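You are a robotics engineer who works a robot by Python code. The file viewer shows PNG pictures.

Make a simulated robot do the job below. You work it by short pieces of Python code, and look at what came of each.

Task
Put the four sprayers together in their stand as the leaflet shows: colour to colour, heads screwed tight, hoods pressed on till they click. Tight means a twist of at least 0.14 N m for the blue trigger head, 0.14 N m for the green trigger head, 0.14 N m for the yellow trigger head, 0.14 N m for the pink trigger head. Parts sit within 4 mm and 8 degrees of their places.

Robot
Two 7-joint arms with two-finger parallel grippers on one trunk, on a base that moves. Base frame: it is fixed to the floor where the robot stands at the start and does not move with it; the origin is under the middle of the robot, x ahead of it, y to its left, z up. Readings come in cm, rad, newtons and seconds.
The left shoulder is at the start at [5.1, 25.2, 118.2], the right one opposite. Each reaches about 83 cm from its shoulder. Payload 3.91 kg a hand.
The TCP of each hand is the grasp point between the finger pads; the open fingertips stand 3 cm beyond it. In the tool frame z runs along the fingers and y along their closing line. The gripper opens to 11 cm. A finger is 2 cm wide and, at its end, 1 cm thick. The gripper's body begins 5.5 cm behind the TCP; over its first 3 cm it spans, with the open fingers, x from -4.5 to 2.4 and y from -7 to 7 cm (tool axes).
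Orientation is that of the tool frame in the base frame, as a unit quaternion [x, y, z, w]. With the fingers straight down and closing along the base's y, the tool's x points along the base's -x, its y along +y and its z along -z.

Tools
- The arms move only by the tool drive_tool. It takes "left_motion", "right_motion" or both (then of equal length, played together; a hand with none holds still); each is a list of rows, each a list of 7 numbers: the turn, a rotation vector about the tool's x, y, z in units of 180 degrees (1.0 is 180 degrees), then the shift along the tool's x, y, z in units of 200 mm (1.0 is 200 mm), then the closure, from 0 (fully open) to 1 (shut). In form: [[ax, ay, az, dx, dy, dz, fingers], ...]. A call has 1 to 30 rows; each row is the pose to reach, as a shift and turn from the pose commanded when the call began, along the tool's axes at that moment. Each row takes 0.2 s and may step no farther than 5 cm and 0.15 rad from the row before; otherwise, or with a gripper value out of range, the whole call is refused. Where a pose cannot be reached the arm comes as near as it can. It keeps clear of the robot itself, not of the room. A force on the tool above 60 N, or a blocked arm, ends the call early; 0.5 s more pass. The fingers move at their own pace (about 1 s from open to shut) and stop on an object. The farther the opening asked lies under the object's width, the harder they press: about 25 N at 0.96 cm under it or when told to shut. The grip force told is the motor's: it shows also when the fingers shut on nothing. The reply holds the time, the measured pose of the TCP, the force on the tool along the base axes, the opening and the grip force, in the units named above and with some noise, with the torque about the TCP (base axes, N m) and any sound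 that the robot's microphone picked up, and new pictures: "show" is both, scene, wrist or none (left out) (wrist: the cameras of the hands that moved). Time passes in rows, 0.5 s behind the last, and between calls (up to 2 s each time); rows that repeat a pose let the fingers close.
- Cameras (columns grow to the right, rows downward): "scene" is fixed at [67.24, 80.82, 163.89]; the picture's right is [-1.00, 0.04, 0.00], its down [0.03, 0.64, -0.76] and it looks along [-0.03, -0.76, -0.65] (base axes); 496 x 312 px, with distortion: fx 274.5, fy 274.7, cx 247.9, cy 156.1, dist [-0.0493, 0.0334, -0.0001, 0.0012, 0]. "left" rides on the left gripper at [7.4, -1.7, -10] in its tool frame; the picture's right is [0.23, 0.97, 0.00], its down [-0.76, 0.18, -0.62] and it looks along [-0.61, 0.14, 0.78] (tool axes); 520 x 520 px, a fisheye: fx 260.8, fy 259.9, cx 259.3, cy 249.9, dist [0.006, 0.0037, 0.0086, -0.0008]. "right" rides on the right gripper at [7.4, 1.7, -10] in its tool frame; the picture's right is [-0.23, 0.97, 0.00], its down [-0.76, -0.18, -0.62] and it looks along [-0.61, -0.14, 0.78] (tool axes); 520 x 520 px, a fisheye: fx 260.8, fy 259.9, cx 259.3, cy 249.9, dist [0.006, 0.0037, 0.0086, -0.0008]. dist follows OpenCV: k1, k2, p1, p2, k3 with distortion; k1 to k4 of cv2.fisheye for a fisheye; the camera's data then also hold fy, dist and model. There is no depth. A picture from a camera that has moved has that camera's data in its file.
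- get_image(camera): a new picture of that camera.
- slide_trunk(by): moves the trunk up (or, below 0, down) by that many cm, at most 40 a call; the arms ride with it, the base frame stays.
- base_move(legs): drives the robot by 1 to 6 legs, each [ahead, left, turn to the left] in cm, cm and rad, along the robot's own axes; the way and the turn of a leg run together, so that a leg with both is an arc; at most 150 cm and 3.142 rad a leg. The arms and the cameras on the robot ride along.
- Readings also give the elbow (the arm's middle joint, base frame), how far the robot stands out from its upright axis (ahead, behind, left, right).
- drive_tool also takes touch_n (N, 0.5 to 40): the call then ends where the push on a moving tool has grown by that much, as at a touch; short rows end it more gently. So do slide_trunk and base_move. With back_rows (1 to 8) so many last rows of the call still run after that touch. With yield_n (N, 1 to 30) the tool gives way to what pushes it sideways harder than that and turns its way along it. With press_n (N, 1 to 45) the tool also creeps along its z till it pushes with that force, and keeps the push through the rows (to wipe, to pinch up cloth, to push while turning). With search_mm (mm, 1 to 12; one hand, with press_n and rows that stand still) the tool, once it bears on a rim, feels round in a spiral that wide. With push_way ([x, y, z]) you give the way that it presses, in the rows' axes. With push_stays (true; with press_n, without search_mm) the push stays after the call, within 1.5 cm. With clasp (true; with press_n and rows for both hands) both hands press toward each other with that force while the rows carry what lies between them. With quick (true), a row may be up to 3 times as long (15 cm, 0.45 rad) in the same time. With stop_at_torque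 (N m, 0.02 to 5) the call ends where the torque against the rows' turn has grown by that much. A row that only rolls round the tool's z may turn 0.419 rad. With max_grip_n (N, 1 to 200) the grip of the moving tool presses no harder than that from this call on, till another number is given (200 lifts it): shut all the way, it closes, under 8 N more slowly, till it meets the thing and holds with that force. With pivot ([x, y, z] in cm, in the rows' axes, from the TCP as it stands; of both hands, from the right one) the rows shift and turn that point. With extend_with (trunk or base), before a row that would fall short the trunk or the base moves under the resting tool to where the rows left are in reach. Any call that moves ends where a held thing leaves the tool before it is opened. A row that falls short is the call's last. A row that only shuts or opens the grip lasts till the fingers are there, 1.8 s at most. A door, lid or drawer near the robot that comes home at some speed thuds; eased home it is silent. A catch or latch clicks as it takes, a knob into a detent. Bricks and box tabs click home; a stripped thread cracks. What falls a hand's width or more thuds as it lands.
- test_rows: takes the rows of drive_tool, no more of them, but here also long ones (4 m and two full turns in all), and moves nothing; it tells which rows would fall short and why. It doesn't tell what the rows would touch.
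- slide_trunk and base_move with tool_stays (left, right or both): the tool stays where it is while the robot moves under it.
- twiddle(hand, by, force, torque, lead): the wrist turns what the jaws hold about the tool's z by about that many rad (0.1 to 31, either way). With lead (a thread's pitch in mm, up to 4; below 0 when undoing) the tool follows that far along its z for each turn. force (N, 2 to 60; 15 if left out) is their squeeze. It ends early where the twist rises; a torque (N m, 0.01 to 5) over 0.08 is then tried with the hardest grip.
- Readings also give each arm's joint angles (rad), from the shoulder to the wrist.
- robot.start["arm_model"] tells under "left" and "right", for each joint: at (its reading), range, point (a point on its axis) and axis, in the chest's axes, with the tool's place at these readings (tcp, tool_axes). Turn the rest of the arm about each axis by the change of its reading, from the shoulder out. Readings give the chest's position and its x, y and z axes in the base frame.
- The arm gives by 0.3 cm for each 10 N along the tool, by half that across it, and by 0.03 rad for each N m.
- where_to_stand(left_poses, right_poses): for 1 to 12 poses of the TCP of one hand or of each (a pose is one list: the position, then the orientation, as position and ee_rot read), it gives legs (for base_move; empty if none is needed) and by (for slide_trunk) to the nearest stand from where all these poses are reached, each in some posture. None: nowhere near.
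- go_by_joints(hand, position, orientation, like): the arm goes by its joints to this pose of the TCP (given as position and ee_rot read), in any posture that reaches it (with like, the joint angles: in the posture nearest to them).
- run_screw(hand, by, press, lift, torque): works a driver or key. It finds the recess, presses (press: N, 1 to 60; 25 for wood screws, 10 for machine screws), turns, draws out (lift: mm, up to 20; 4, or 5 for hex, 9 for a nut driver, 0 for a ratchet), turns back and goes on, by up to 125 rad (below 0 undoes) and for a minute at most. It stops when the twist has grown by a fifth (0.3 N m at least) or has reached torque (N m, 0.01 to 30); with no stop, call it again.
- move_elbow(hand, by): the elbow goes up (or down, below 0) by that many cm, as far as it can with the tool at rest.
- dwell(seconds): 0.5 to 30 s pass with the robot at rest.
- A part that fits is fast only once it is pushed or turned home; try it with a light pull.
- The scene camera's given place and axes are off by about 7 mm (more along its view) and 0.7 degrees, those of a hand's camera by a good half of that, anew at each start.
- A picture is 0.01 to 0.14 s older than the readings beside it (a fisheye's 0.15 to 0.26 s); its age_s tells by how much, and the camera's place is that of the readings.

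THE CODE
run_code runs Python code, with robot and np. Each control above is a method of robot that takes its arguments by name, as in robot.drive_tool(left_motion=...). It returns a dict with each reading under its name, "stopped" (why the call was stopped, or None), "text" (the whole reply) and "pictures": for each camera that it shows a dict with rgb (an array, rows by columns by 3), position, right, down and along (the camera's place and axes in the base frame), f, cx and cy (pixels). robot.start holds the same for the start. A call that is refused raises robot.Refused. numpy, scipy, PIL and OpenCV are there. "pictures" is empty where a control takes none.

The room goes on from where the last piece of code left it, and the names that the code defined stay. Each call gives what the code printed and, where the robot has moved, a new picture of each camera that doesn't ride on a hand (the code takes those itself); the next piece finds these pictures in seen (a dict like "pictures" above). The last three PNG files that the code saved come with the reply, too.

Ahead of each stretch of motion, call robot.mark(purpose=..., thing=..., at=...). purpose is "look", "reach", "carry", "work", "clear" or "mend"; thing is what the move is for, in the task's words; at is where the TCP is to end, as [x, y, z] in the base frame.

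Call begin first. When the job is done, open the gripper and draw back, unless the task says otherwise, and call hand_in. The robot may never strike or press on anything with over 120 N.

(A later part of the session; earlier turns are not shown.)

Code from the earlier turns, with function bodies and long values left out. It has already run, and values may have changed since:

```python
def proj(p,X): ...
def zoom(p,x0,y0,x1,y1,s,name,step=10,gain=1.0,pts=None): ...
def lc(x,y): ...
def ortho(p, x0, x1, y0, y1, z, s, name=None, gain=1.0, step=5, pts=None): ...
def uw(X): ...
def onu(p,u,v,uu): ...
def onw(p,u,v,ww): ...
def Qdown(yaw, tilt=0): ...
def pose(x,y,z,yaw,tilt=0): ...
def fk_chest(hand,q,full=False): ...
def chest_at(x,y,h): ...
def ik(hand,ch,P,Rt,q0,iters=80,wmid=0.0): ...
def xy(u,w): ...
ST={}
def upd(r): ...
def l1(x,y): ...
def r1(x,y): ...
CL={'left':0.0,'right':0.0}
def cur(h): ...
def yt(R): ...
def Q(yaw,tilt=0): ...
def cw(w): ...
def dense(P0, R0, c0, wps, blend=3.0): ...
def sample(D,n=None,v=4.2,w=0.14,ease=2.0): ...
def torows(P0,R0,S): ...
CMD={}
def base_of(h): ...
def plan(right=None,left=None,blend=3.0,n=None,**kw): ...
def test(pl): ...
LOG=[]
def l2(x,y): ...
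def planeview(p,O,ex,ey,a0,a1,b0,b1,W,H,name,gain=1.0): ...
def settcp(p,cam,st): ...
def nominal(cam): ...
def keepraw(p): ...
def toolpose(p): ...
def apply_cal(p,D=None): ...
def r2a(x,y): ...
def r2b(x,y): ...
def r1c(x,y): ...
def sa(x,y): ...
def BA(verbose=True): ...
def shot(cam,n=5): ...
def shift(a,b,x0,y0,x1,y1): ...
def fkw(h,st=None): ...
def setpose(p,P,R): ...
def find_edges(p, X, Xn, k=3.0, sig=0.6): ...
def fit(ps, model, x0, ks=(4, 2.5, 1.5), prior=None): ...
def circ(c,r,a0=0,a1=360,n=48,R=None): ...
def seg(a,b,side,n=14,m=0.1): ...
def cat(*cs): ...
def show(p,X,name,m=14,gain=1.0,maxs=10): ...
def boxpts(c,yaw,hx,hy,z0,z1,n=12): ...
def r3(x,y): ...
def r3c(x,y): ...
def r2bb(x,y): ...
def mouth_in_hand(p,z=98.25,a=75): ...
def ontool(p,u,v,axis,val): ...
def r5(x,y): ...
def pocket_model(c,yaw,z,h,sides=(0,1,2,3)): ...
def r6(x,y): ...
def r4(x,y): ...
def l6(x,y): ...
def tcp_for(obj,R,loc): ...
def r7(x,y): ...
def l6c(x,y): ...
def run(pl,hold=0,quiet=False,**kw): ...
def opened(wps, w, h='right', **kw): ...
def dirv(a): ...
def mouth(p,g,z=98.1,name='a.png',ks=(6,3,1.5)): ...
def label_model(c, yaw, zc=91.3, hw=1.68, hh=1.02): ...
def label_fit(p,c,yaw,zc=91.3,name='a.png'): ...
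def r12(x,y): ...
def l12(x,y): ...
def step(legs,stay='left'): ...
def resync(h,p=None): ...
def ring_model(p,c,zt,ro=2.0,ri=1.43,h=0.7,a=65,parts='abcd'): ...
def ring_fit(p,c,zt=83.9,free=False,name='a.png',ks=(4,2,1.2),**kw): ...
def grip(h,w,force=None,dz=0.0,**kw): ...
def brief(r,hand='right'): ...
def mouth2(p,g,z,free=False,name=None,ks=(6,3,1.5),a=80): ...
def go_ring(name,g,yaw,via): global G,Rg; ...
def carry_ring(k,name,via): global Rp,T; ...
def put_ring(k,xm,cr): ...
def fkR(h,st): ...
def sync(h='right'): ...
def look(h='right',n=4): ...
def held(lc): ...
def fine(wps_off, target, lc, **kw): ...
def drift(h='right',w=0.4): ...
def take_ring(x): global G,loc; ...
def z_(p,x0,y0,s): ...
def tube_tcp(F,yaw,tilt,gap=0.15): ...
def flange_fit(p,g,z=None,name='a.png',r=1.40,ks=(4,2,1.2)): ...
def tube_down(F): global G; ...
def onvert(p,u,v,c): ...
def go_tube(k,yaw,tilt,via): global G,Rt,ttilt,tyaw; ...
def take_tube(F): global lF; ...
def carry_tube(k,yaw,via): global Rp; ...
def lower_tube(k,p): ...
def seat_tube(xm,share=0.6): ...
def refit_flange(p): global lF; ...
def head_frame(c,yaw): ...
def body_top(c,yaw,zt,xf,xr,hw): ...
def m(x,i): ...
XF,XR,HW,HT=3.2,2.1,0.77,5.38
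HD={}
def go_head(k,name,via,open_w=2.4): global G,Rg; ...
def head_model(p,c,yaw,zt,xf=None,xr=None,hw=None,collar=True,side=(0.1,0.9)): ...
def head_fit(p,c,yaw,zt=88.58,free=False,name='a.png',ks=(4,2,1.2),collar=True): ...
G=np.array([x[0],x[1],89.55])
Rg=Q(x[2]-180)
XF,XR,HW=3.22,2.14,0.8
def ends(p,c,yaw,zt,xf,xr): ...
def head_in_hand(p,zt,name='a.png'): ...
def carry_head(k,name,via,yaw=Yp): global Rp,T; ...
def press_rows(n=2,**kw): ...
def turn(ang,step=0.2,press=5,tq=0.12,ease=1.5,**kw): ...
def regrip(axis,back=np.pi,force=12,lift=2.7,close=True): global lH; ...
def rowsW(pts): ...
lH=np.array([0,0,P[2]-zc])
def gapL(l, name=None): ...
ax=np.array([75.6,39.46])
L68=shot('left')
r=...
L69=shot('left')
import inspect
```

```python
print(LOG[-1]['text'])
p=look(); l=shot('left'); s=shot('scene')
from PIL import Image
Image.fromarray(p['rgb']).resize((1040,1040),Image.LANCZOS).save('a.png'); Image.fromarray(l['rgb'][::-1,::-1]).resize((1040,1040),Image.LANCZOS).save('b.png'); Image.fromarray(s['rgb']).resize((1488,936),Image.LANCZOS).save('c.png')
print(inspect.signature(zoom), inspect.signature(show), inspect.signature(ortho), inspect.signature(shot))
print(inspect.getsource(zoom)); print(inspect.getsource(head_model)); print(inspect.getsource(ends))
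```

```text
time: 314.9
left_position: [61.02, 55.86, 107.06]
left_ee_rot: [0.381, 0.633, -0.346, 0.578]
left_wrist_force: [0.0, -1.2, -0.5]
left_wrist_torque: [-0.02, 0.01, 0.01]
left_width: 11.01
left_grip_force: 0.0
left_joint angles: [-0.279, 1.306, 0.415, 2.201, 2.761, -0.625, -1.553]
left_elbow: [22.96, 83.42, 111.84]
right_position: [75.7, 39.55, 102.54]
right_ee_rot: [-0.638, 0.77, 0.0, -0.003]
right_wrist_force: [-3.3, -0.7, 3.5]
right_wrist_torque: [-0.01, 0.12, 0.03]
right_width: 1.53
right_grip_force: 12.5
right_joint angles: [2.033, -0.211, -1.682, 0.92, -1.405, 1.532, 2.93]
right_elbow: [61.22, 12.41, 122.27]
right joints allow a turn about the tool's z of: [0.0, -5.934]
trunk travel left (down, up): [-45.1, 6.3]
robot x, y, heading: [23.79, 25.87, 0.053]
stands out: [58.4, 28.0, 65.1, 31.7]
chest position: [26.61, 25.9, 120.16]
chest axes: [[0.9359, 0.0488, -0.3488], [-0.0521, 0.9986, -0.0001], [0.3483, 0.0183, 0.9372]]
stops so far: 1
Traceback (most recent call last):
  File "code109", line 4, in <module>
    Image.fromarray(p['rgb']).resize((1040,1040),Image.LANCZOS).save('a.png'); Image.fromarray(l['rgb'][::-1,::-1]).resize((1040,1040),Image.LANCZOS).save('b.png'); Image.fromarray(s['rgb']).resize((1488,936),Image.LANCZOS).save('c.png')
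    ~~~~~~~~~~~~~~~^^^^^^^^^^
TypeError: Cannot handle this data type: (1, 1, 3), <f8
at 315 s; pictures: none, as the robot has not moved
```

```python
def u8(a): return np.clip(a,0,255).astype(np.uint8)
def full(p,name,s=2,flip=False):
    a=u8(p['rgb']); a=a[::-1,::-1] if flip else a
    Image.fromarray(np.ascontiguousarray(a)).resize((a.shape[1]*s,a.shape[0]*s),Image.LANCZOS).save(name)
full(p,'a.png'); full(l,'b.png',flip=True); full(s,'c.png',3)
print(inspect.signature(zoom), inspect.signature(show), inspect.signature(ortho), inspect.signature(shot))
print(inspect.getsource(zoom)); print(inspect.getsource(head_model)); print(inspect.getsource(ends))
for r in LOG[-8:]:
    print(r['time'],r['stopped'],r['right_position'],r['right_wrist_force'],r['right_wrist_torque'],r['right_width'],r['right_joint angles'][6])
```

```text
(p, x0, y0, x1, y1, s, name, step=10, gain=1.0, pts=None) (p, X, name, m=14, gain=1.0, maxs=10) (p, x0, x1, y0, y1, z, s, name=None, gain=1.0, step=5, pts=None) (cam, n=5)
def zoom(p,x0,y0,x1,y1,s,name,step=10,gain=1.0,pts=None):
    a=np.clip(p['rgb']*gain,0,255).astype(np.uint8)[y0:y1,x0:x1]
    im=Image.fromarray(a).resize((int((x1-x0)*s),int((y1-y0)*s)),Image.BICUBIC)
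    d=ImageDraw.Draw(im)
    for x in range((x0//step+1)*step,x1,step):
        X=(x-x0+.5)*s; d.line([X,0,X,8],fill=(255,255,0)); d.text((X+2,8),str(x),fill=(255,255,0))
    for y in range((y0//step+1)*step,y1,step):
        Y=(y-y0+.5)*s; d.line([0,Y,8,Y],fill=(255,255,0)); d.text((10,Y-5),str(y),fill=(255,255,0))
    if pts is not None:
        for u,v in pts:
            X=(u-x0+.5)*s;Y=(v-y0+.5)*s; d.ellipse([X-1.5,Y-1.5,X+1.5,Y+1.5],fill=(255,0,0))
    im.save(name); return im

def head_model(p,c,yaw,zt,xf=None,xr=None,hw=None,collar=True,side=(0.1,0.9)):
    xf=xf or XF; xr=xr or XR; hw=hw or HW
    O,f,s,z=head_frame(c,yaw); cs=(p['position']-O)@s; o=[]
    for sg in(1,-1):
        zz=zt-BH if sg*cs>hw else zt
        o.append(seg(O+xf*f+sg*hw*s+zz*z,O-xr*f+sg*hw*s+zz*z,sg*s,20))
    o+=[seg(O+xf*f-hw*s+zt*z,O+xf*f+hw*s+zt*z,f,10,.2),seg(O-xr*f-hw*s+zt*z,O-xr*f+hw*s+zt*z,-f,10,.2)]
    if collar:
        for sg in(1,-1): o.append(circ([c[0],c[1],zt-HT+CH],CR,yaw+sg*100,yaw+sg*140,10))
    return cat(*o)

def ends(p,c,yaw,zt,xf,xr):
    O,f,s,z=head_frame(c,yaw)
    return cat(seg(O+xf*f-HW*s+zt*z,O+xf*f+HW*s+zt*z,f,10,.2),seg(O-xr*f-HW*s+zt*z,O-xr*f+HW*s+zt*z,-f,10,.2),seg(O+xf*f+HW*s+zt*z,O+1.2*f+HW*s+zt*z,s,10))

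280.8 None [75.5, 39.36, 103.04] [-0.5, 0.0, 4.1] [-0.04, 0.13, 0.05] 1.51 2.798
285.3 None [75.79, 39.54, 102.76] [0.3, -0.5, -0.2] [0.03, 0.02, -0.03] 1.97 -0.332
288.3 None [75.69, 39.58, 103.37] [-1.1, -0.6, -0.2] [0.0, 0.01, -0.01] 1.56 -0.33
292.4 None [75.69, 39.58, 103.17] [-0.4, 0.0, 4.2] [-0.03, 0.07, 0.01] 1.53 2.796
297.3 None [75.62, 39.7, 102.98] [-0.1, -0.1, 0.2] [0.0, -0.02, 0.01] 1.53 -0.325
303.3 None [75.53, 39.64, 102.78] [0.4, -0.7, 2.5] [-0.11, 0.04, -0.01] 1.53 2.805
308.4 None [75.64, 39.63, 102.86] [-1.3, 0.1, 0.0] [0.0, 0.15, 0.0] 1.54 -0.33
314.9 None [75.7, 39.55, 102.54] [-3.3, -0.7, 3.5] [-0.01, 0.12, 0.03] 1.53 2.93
at 315 s; pictures: a.png, b.png, c.png
```

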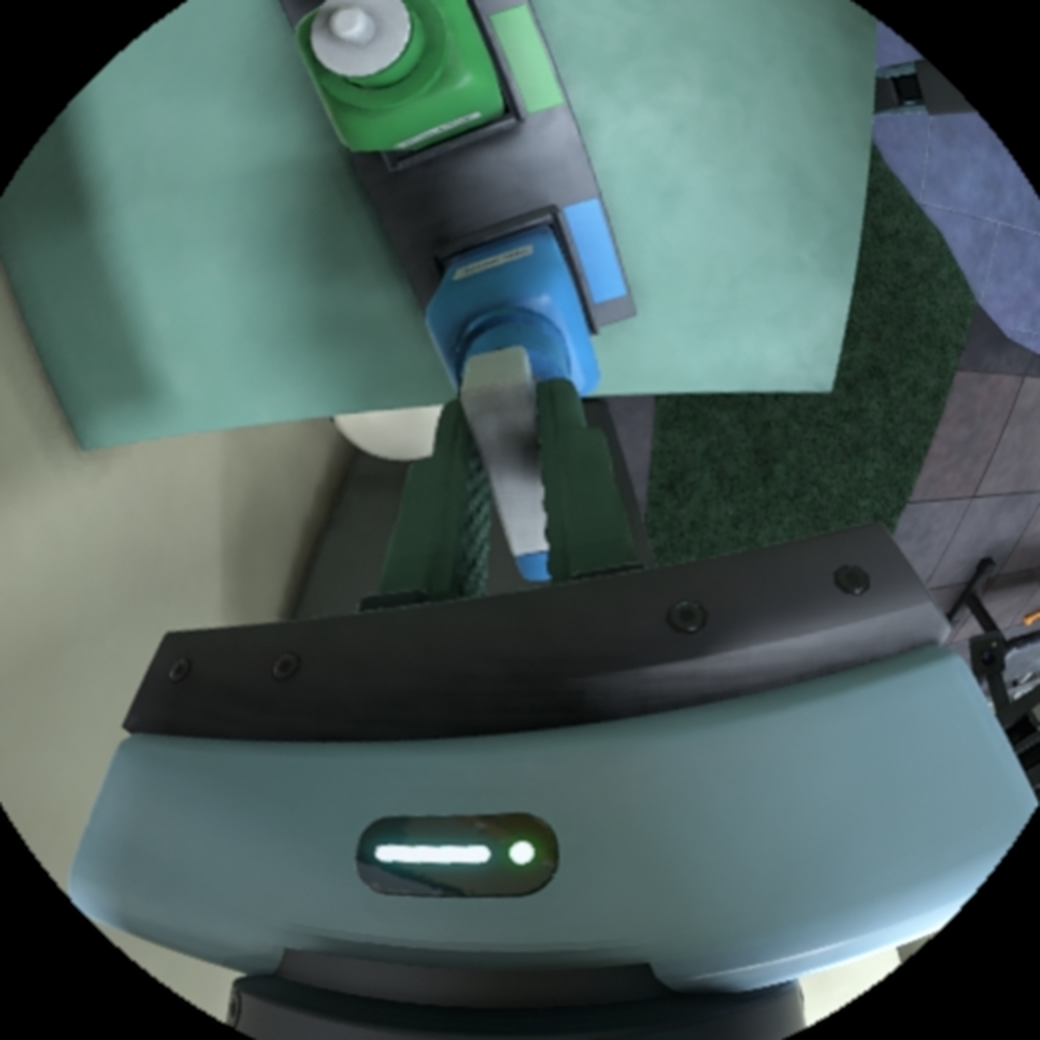

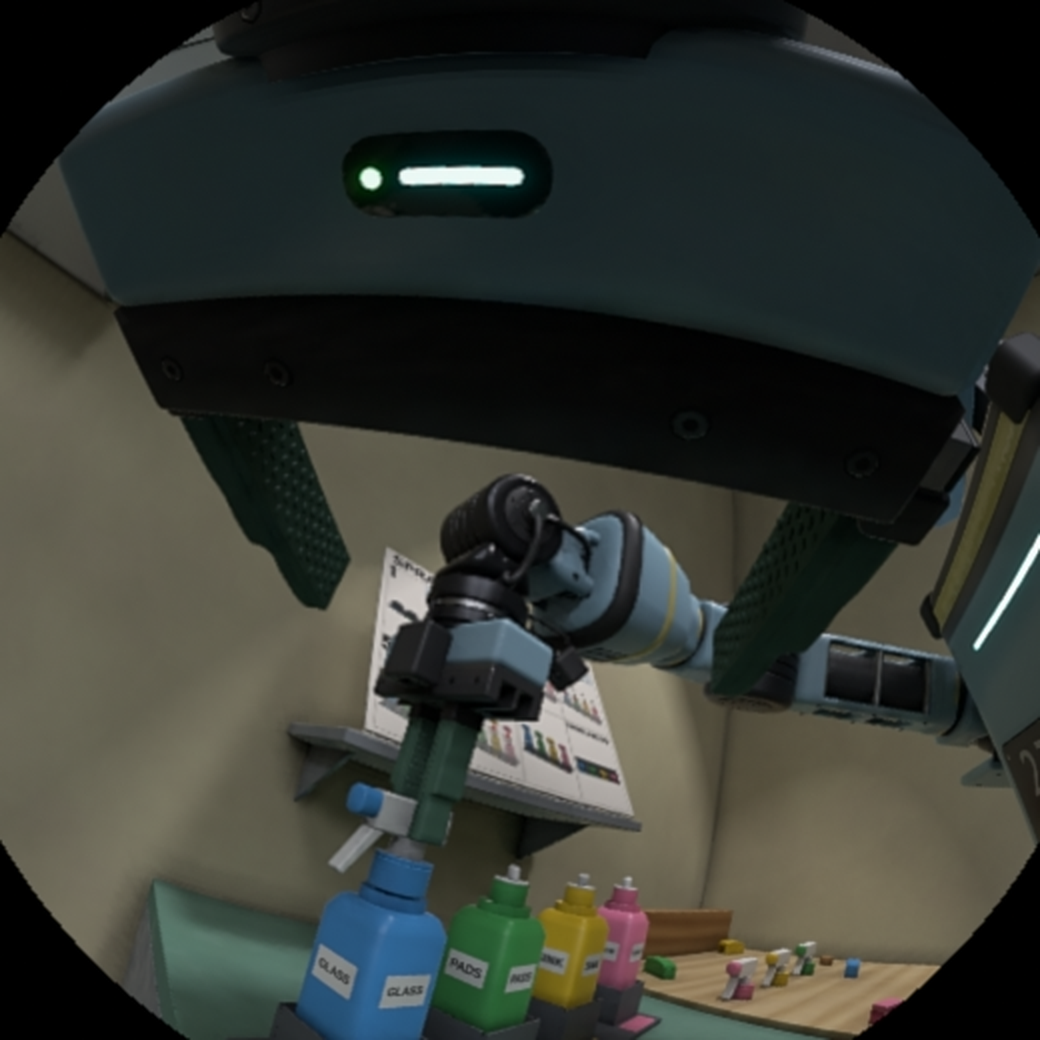

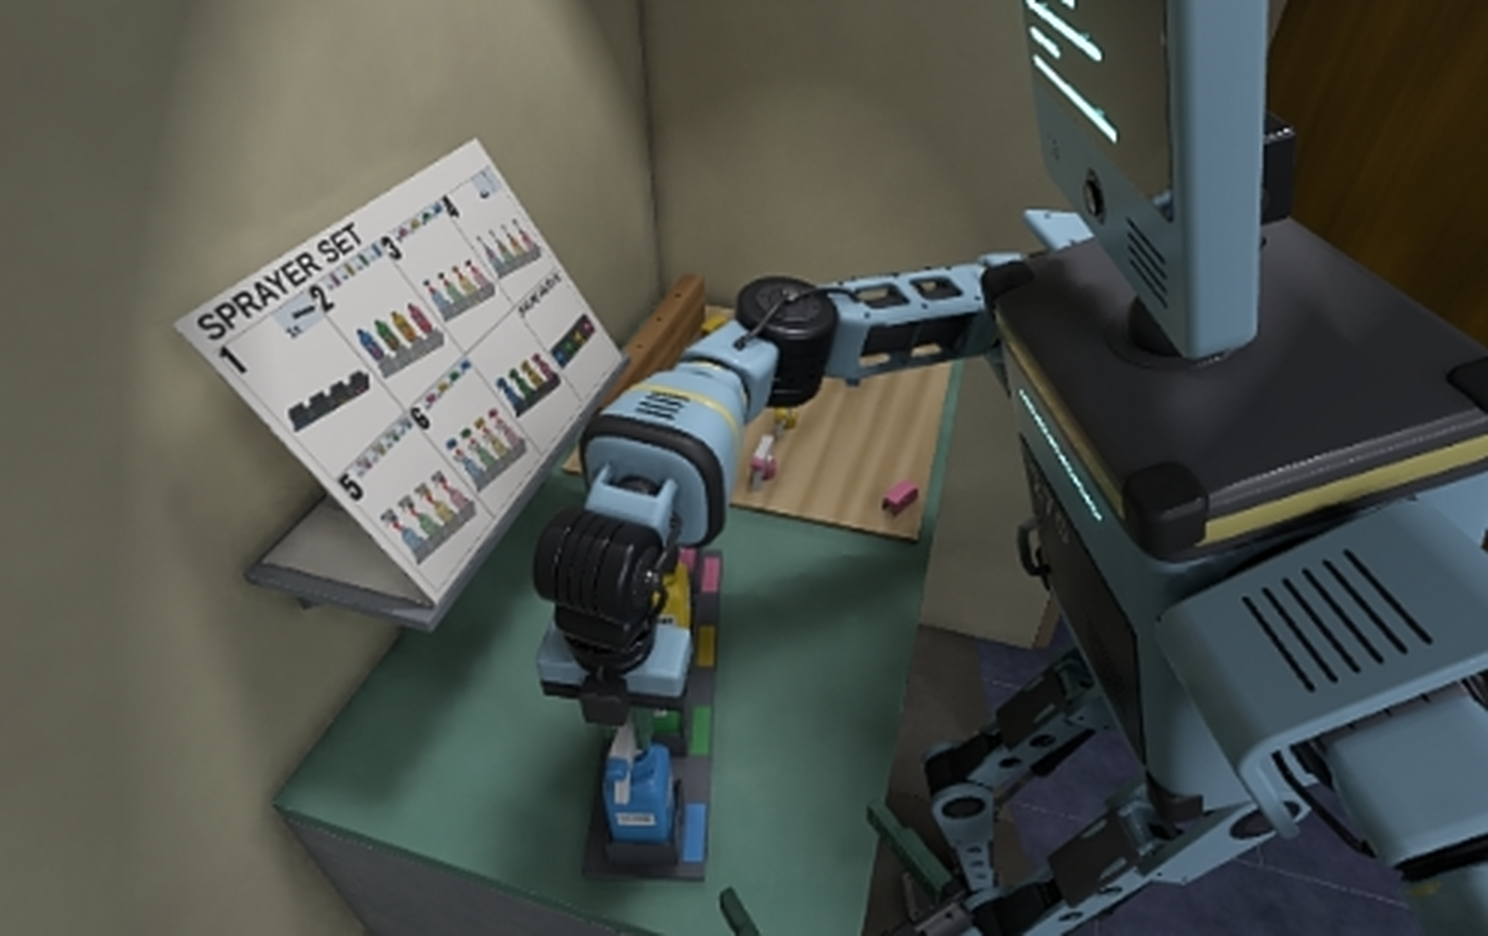

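```python
robot.mark(purpose='work',thing='blue trigger head',at=[75.6,39.46,102.7])
r=regrip(ax)
r=turn(np.pi,step=0.12,press=4,tq=0.12)
l=shot('left'); gapL(l,'a.png'); p=look(); full(p,'b.png')
```

```text
t 319.6 | right [ 75.89  39.48 102.51] F [-0.7, 0.2, -0.3] T [-0.02, 0.04, -0.01] w 1.98 g 11.9
   yaw -100.4 q7 -0.213 tcp [ 75.82  39.51 102.6 ]
t 321.7 | right [ 76.01  39.76 102.35] F [-0.2, -0.7, 0.7] T [0.0, 0.02, 0.0] w 1.98 g 13.2
   >> stopped in row 8 (right hand): the torque grew by the amount asked; the commanded pose is now the measured one
   yaw -100.4 -> -139.9 collar [75.78 39.56 96.02] dz -0.129 q7 0.469
at 322 s; pictures: scene, a.png, b.png
```

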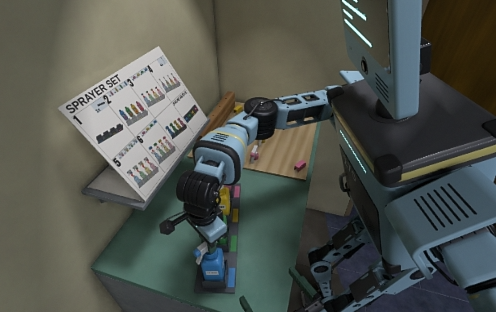

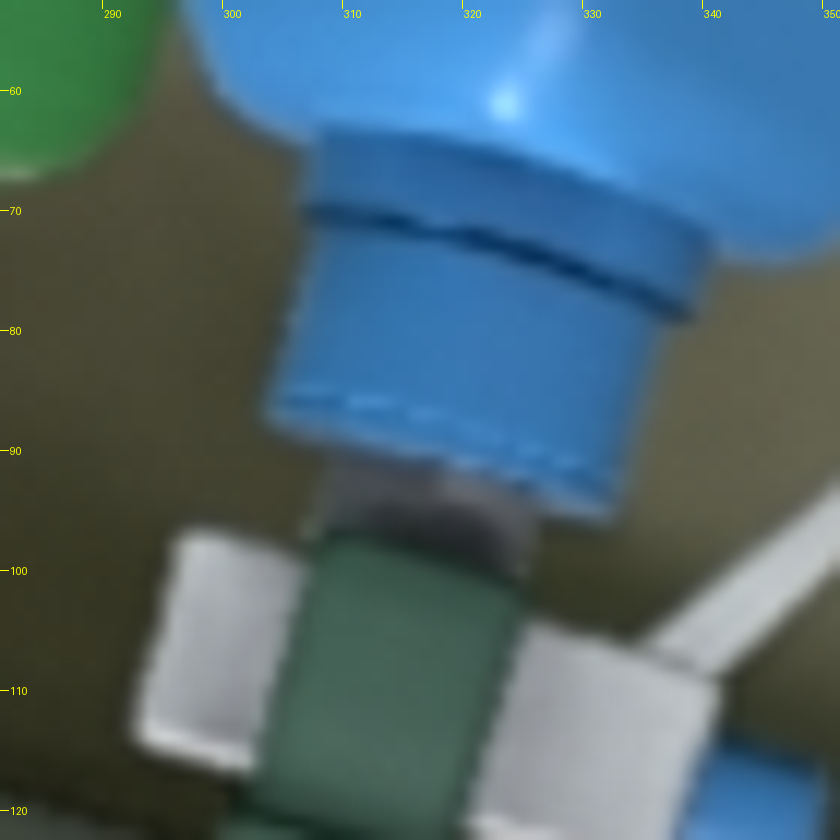

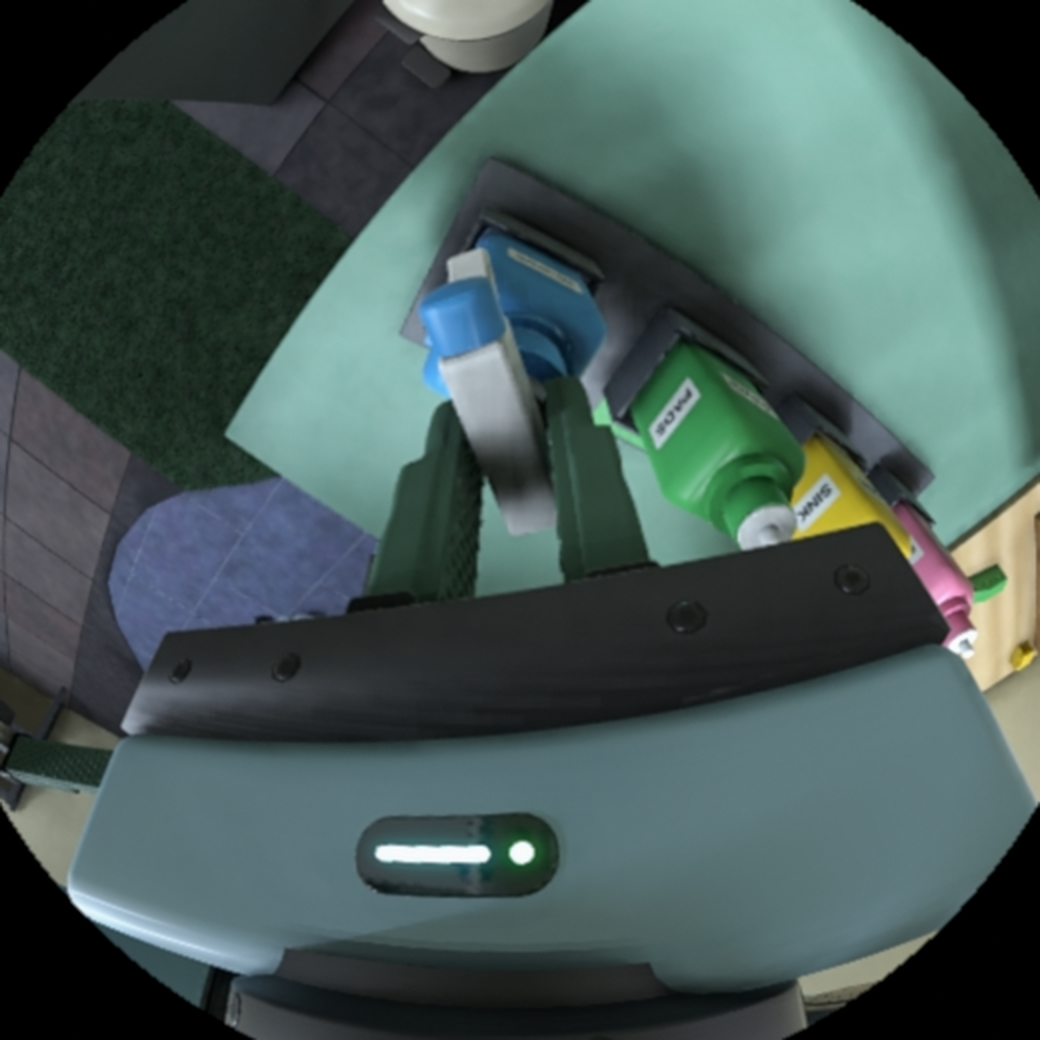

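```python
print(LOG[-1]['text'])
P,R=fkR('right',ST); print(P,yt(R))
def head_top(p,c,yaw,zt):
    O,f,s,z=head_frame(c,yaw)
    return cat(seg(O+XF*f+HW*s+zt*z,O-XR*f+HW*s+zt*z,s,20),seg(O+XF*f-HW*s+zt*z,O-XR*f-HW*s+zt*z,-s,20),seg(O+XF*f-HW*s+zt*z,O+XF*f+HW*s+zt*z,f,10,.2),seg(O-XR*f-HW*s+zt*z,O-XR*f+HW*s+zt*z,-f,10,.2))
zt=96.0+HT
x,e=fit(p,lambda x,i:ends(p,x[:2],x[2],zt,XF,XR),[75.75,39.55,yt(R)[0]+180+8],ks=(5,2.5,1.3)); print(x,e)
show(p,head_top(p,x[:2],x[2],zt)[0],'a.png',m=50)
zoom(p,170,70,330,210,6,'b.png',gain=1.4)
```

```text
time: 321.7
left_position: [61.07, 55.86, 107.05]
left_ee_rot: [0.381, 0.633, -0.346, 0.579]
left_wrist_force: [0.0, 0.1, 0.7]
left_wrist_torque: [0.01, -0.01, -0.02]
left_width: 11.01
left_grip_force: 0.0
left_joint angles: [-0.279, 1.306, 0.415, 2.201, 2.761, -0.625, -1.553]
left_elbow: [22.96, 83.42, 111.84]
right_position: [76.01, 39.76, 102.35]
right_ee_rot: [0.94, 0.342, -0.002, 0.001]
right_wrist_force: [-0.2, -0.7, 0.7]
right_wrist_torque: [0.0, 0.02, 0.0]
right_width: 1.98
right_grip_force: 13.2
right_joint angles: [1.986, -0.216, -1.602, 0.901, -1.496, 1.576, 0.469]
right_elbow: [61.24, 12.4, 121.01]
right joints allow a turn about the tool's z of: [2.443, -3.316]
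trunk travel left (down, up): [-45.1, 6.3]
robot x, y, heading: [23.8, 25.87, 0.053]
stands out: [62.1, 28.0, 65.1, 31.7]
chest position: [26.67, 25.9, 120.16]
chest axes: [[0.9358, 0.0488, -0.3493], [-0.0521, 0.9986, -0.0001], [0.3488, 0.0183, 0.937]]
stops so far: 1
stopped in row 8 (right hand): the torque grew by the amount asked; the commanded pose is now the measured one
[ 75.81312227  39.57533654 102.47486125] (np.float64(-139.94114563528504), np.float64(0.29738634376428025))
[75.59834763 39.45649862 45.23509144] 0.0928237130448845
at 322 s; pictures: a.png, b.png
```

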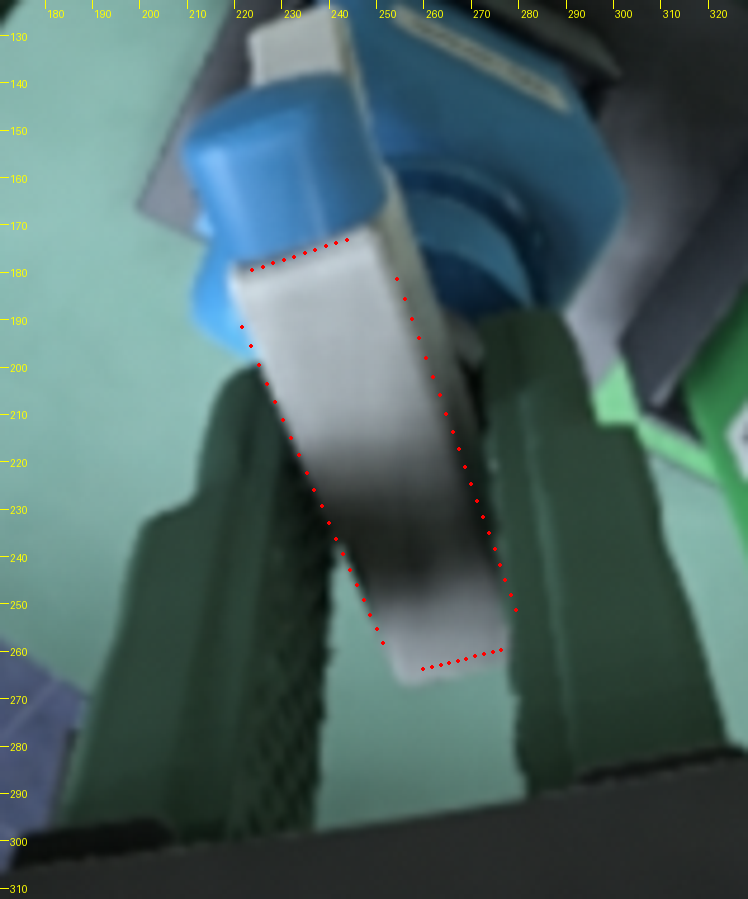

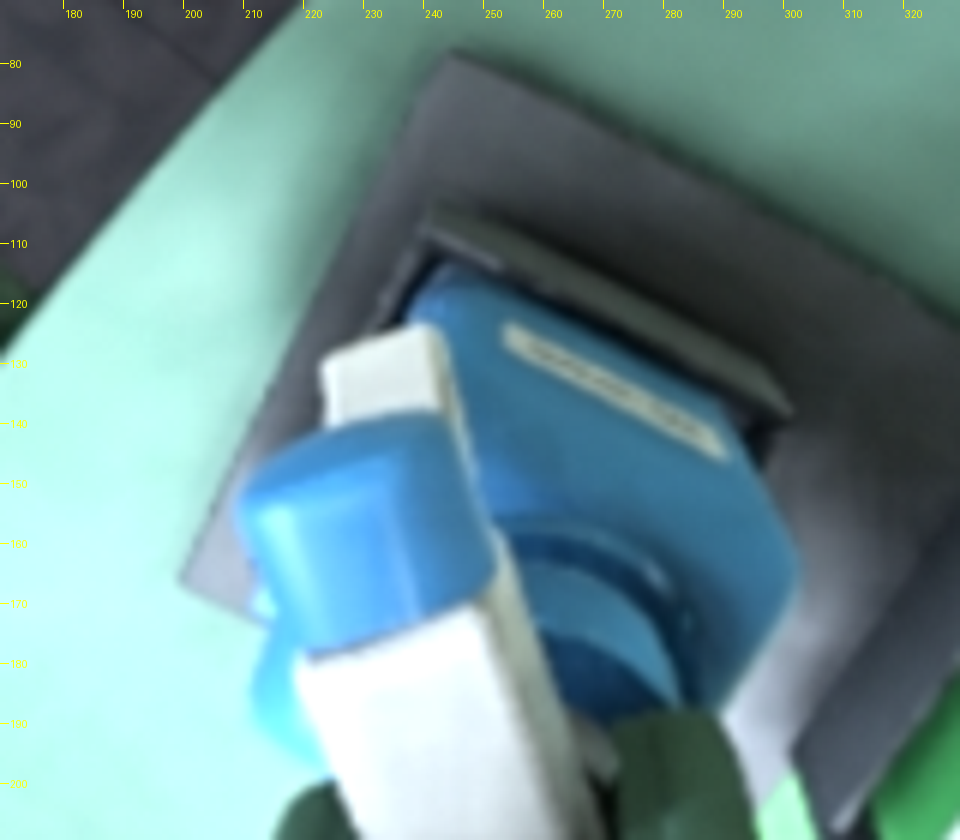

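```python
def tighten(ang,step=0.025,tq=0.2,hold=2,force=None,press=None):
    n=int(np.ceil(abs(ang)/step)); a=list(np.linspace(0,ang,n+1)[1:])+[ang]*hold
    y0=yt(fkR('right',ST)[1])[0]
    args=dict(right_motion=[[0,0,x/np.pi,0,0,0,CL['right']] for x in a],pivot=[float(lH[0]),float(lH[1]),0.0],stop_at_torque=tq)
    if force: args['max_grip_n']=force
    if press: args['press_n']=press
    r=upd(robot.drive_tool(**args)); LOG.append(r); brief(r); sync()
    print('   yaw',round(y0,1),'->',round(yt(fkR('right',ST)[1])[0],1),'collar',held(lH).round(2),'q7',r['right_joint angles'][6])
    return r
def head_yaw(c,zt,guess,name='a.png'):
    p=look(); x,e=fit(p,lambda x,i:ends(p,x[:2],x[2],zt,XF,XR),[c[0],c[1],guess],ks=(5,2.5,1.3)); print('head now',x.round(2),round(e,2))
    if name: show(p,head_top(p,x[:2],x[2],zt)[0],name,m=50)
    return x
r=tighten(0.2,tq=0.2)
print([k for k in r.keys()])
x=head_yaw(ax,zt,yt(fkR('right',ST)[1])[0]+186)
```

```text
t 325.0 | right [ 75.96  39.77 102.34] F [-1.0, 1.1, 0.1] T [0.02, 0.01, 0.1] w 2.0 g 13.2
   yaw -139.9 -> -151.0 collar [75.78 39.5  96.  ] q7 0.658
['stopped', 'text', 'time', 'left_position', 'left_ee_rot', 'left_wrist_force', 'left_mean force', 'left_wrist_torque', 'left_width', 'left_grip_force', 'left_joint angles', 'left_elbow', 'right_position', 'right_ee_rot', 'right_wrist_force', 'right_mean force', 'right_wrist_torque', 'right_width', 'right_grip_force', 'right_joint angles', 'right_elbow', "right joints allow a turn about the tool's z of", 'trunk travel left (down, up)', 'robot x, y, heading', 'stands out', 'chest position', 'chest axes', 'stops so far', 'pictures']
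head now [75.48 39.32 39.99] 0.22
at 325 s; pictures: scene, a.png
```

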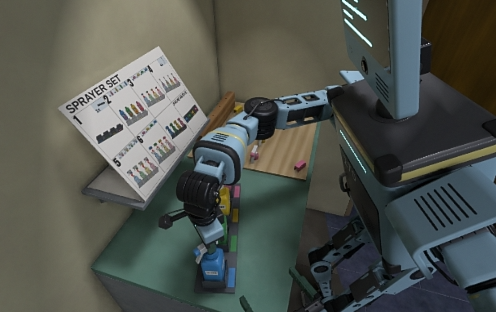

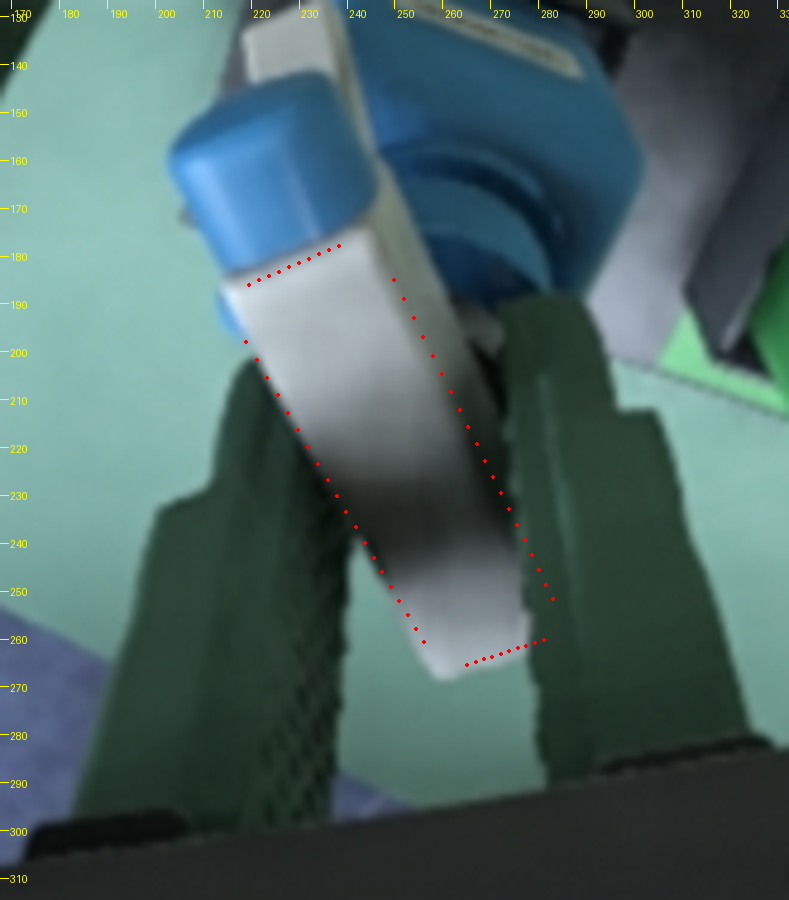

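```python
r=tighten(0.15,step=0.02,tq=0.13,force=20)
x=head_yaw(ax,zt,yt(fkR('right',ST)[1])[0]+191)
print(r['text'][-300:])
```

```text
t 328.9 | right [ 75.97  39.65 102.35] F [-1.0, 0.7, 0.1] T [-0.02, -0.01, 0.14] w 1.96 g 19.2
   >> stopped in row 8 (right hand): the torque grew by the amount asked; the commanded pose is now the measured one
   yaw -151.0 -> -158.6 collar [75.77 39.39 95.94] q7 0.792
head now [75.53 39.31 31.97] 0.25
, 0.053]
stands out: [62.7, 28.0, 65.1, 31.7]
chest position: [26.64, 25.88, 120.16]
chest axes: [[0.9358, 0.0488, -0.349], [-0.0521, 0.9986, 0.0], [0.3485, 0.0182, 0.9371]]
stops so far: 1
stopped in row 8 (right hand): the torque grew by the amount asked; the commanded pose is now the measured one
at 329 s; pictures: scene, a.png
```

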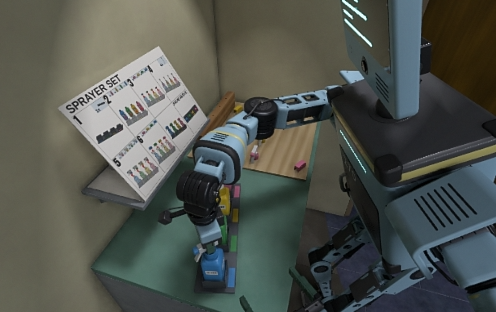

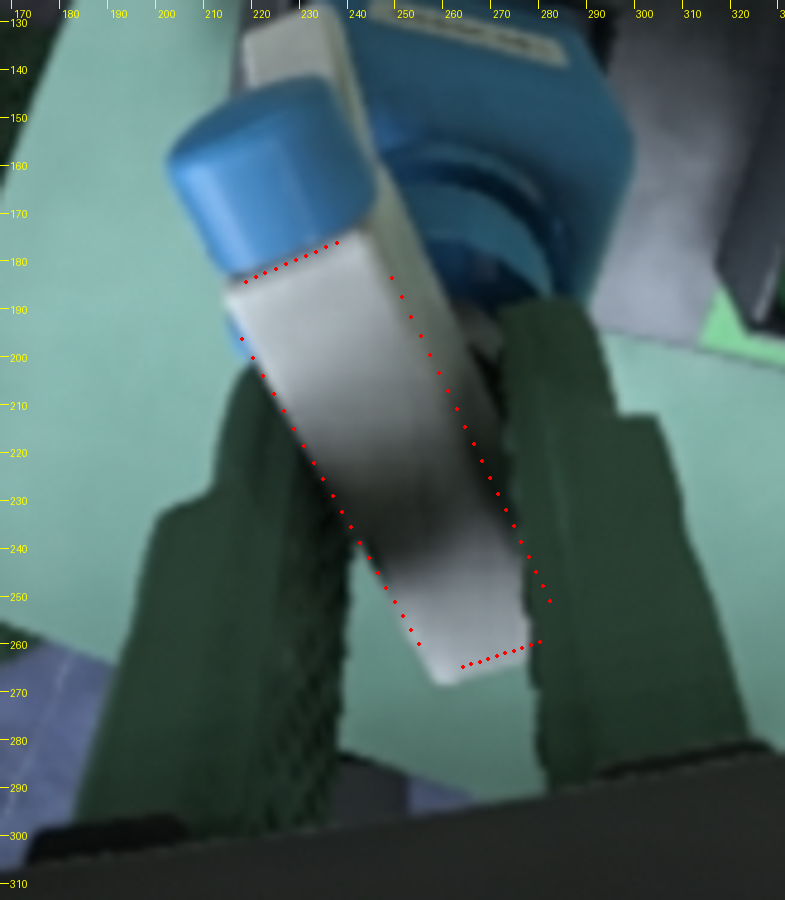

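```python
r=tighten(0.03,step=0.015,tq=0.15,hold=2)
x=head_yaw(ax,zt,yt(fkR('right',ST)[1])[0]+191,name=None)
p=shot('right'); print([k for k in p.keys()])
```

```text
t 330.5 | right [ 75.92  39.65 102.34] F [-1.0, -0.2, 2.3] T [-0.04, -0.06, 0.21] w 1.96 g 19.6
   yaw -158.6 -> -160.0 collar [75.66 39.49 95.94] q7 0.82
head now [75.42 39.41 30.54] 0.29
['position', 'right', 'down', 'along', 'f', 'cx', 'cy', 'fy', 'dist', 'model', 'age_s', 'rgb', 'cam', 'raw', 'read', 'cmd', 'q']
at 331 s; pictures: scene
```

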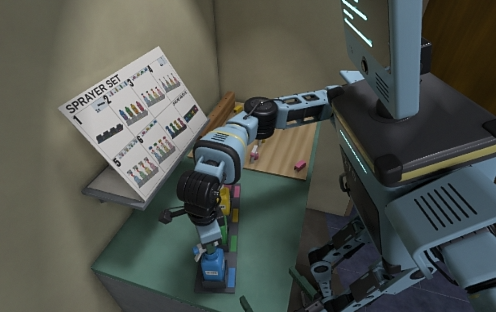

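```python
HEADYAW={'b':30.5}
def go_head(k,name,via,open_w=3.2,zg=89.9,dyaw=-180):
    global Rg,G
    drift(); P0,R0_=base_of('right'); Rg=Q(HD[k][2]+dyaw); G=np.array([*HD[k][:2],zg])
    pl=opened([(P0+[0,0,4.5],R0_)]+via+[(G+[0,0,11],Rg,cw(3.6)),(G+[0,0,6],Rg)],open_w,blend=3,ease=3); t=test(pl)
    if 'every row' not in t['text']: return None
    robot.mark(purpose='reach',thing=name,at=list(G))
    run(pl,hold=2); p=look(); x,e=head_fit(p,HD[k],HD[k][2],free=False); return p,x,e
print(CMD)
P0,R0_=base_of('right'); Rg=Q(HD['g'][2]-180); G=np.array([*HD['g'][:2],89.9])
via=[([68,22,108],Q(-140)),([60,-10,106],Q(-120))]
pl=opened([(P0+[0,0,4.5],R0_)]+via+[(G+[0,0,11],Rg,cw(3.6)),(G+[0,0,6],Rg)],3.2,blend=3,ease=3); t=test(pl); print(len(pl['right'][0]))
```

```text
{'right': (array([ 75.71052572,  39.48880672, 102.39679494]), Rotation.from_matrix(array([[ 9.39390666e-01,  3.42765080e-01, -7.56808592e-03],
                            [ 3.42779463e-01, -9.39415677e-01,  6.52455208e-04],
                            [-6.88593969e-03, -3.20709476e-03, -9.99971149e-01]])))}
26 rows: every row is in reach
26
at 331 s; pictures: scene
```

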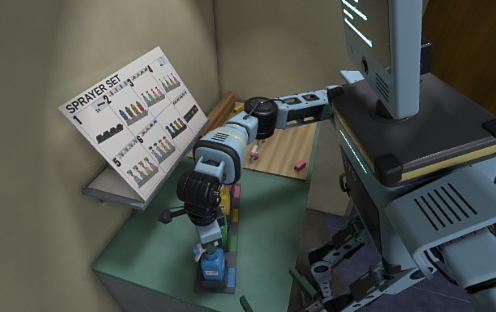

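```python
robot.mark(purpose='clear',thing='blue trigger head',at=list(P0+[0,0,4.5]))
p,x,e=go_head('g','green trigger head',via)
full(p,'b.png'); l=shot('left'); full(l,'c.png',flip=True)
```

```text
26 rows: every row is in reach
t 336.5 | right [ 51.53 -38.84  95.77] F [0.3, 0.8, -0.2] T [0.0, -0.03, 0.01] w 3.56 g 0.0
   yaw,tilt [-1.1e+02 -1.0e-01] q [1.936, 1.958, -1.707, 1.752, -1.595, 1.442, -1.375] elbow [22.09, -31.51, 118.95] err [-0.46  0.56 -0.13]
head [ 51.9   -39.437  70.826] 0.18
at 337 s; pictures: scene, a.png, b.png, c.png
```

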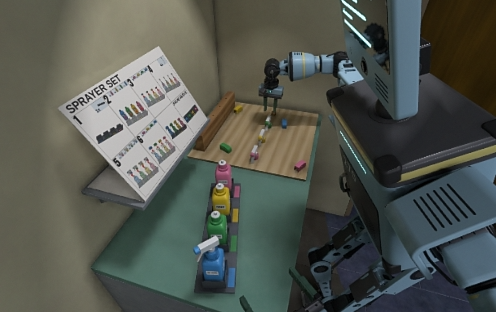

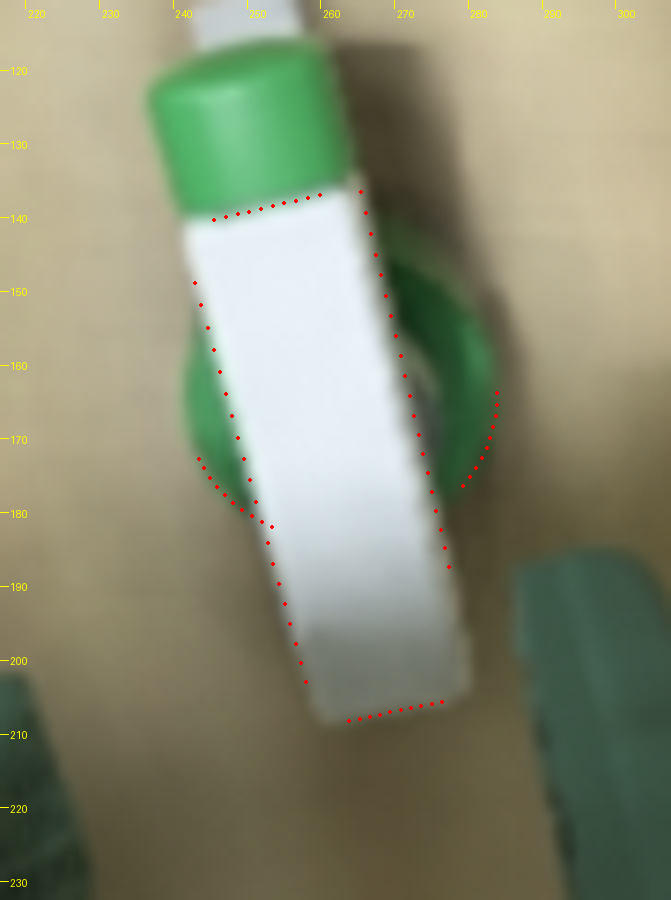

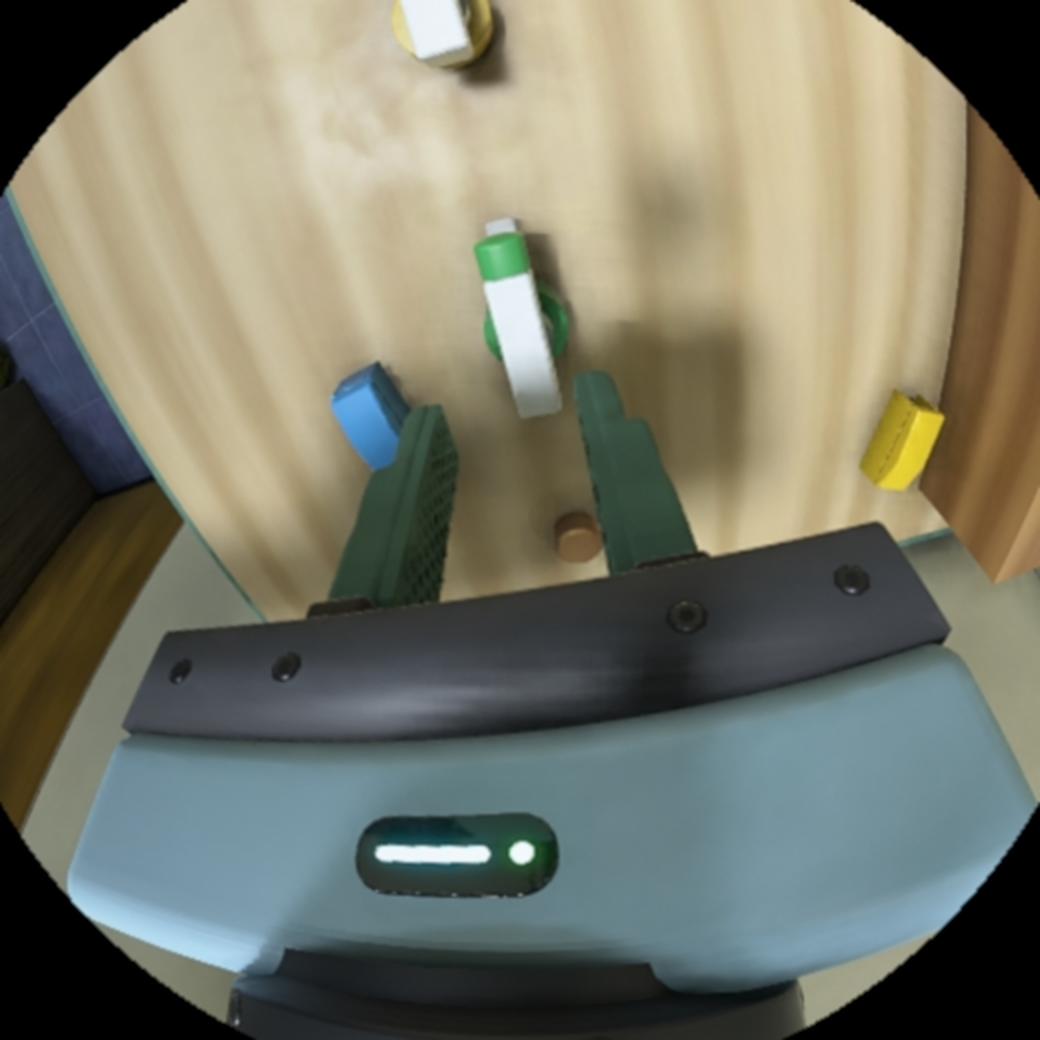

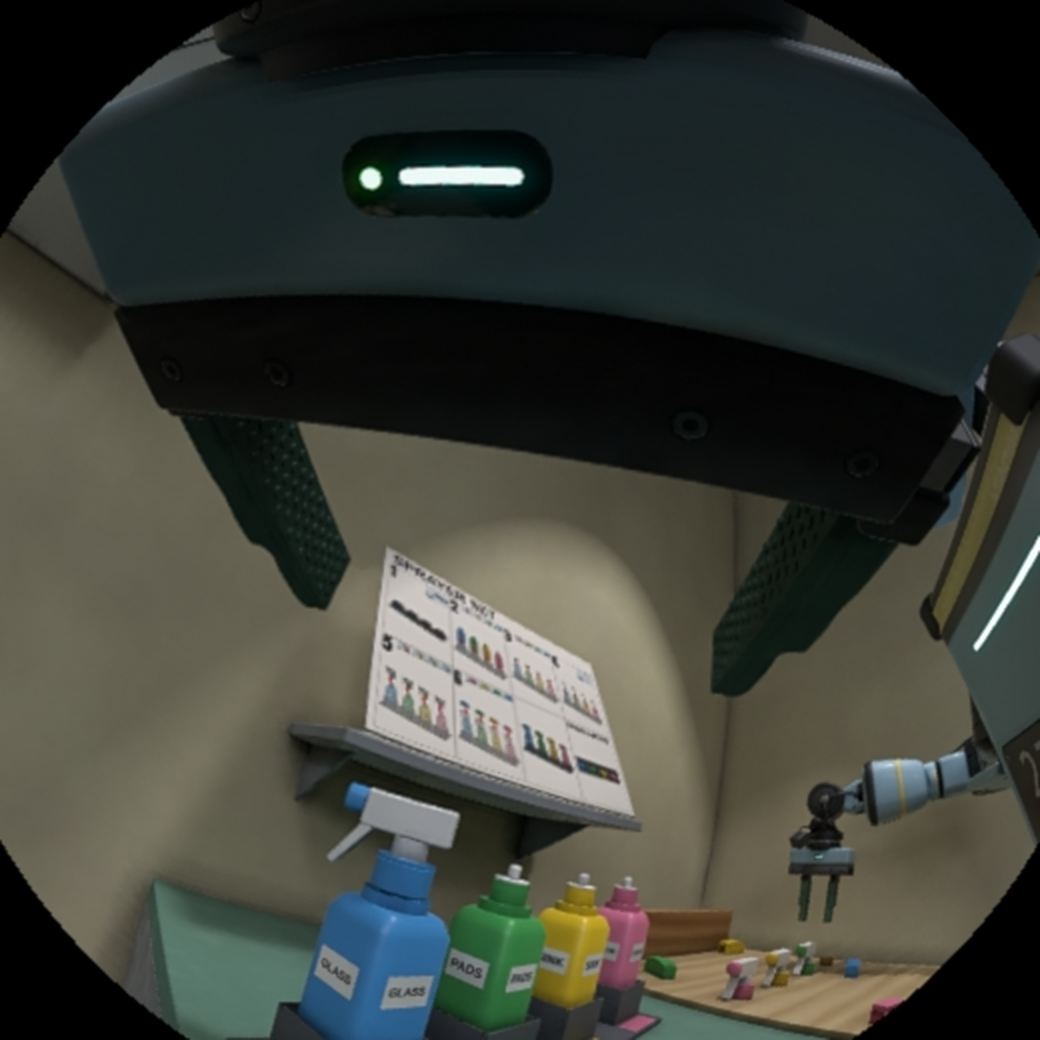

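```python
HP=[p]
def down_head(x,zg=89.9,w=2.6,dyaw=-180):
    sync(); P,R=CMD['right']; Rg=Q(x[2]+dyaw); G=np.array([x[0],x[1],zg])
    pl=plan(right=[(G+[0,0,3.2],Rg,cw(3.4)),(G,Rg,cw(w))],blend=1.5,ease=2,v=2.0) if False else plan(right=[(G+[0,0,3.2],Rg,cw(3.4)),(G,Rg,cw(w))],blend=1.5,ease=2)
    return pl
pl=down_head(x); print(pl['right'][0].round(2))
```

```text
[[ 51.6  -39.18  95.06]
 [ 51.86 -39.4   92.86]
 [ 51.9  -39.44  90.64]
 [ 51.9  -39.44  89.9 ]]
at 337 s; pictures: none, as the robot has not moved
```

```python
def pick_head(k,name,x,zg=89.9,dyaw=-180):
    global lH
    pl=down_head(x,zg,dyaw=dyaw); robot.mark(purpose='reach',thing=name,at=[x[0],x[1],zg])
    r=run(pl,hold=1); P,R=fkR('right',ST); print('tcp',P.round(2),np.round(yt(R),1))
    p=look(); y,e=fit(p,lambda y,i:ends(p,y[:2],y[2],88.58,XF,XR),x[:3],ks=(5,2.5,1.3)); print('head',y.round(2),round(e,2))
    show(p,head_top(p,y[:2],y[2],88.58)[0],'a.png',m=50)
    d=R.inv().apply(np.r_[y[:2],P[2]]-P); print('offset in tool',d.round(2))
    if r['stopped'] or e>0.6 or np.linalg.norm(d[:2])>0.45: print('NOT closing'); return
    Pc,Rc=base_of('right'); corr=np.r_[y[:2]-P[:2],zg-P[2]]*0.8
    r=upd(robot.drive_tool(right_motion=[[0,0,0,*(Rc.inv().apply(corr)/20),1.0]],max_grip_n=12)); LOG.append(r); CL['right']=1.0; CMD['right']=(Pc+corr,Rc); brief(r)
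    p=look(); lH,l2=head_in_hand(p,88.58,name='b.png'); return p
p=pick_head('g','green trigger head',x)
```

```text
t 337.8 | right [ 52.19 -39.42  89.93] F [0.3, 0.9, -0.6] T [-0.01, -0.03, -0.02] w 2.55 g 0.1
   yaw,tilt [-1.093e+02  1.000e-01] q [1.93, 1.892, -1.89, 1.677, -1.609, 1.26, -1.391] elbow [23.85, -31.8, 118.38] err [0.29 0.02 0.03]
tcp [ 52.11 -39.56  90.  ] [-1.093e+02  1.000e-01]
head [ 51.9  -39.42  70.12] 0.11
offset in tool [ 0.06 -0.25  0.  ]
t 339.0 | right [ 51.98 -39.36  89.91] F [-0.1, -0.8, 0.1] T [0.02, -0.04, 0.01] w 1.54 g 9.5
collar mouth in tool [0.075 0.015 6.775] 0.1 free z [4.500e-02 2.000e-03 6.839e+00] 0.17
at 339 s; pictures: scene, a.png, b.png
```

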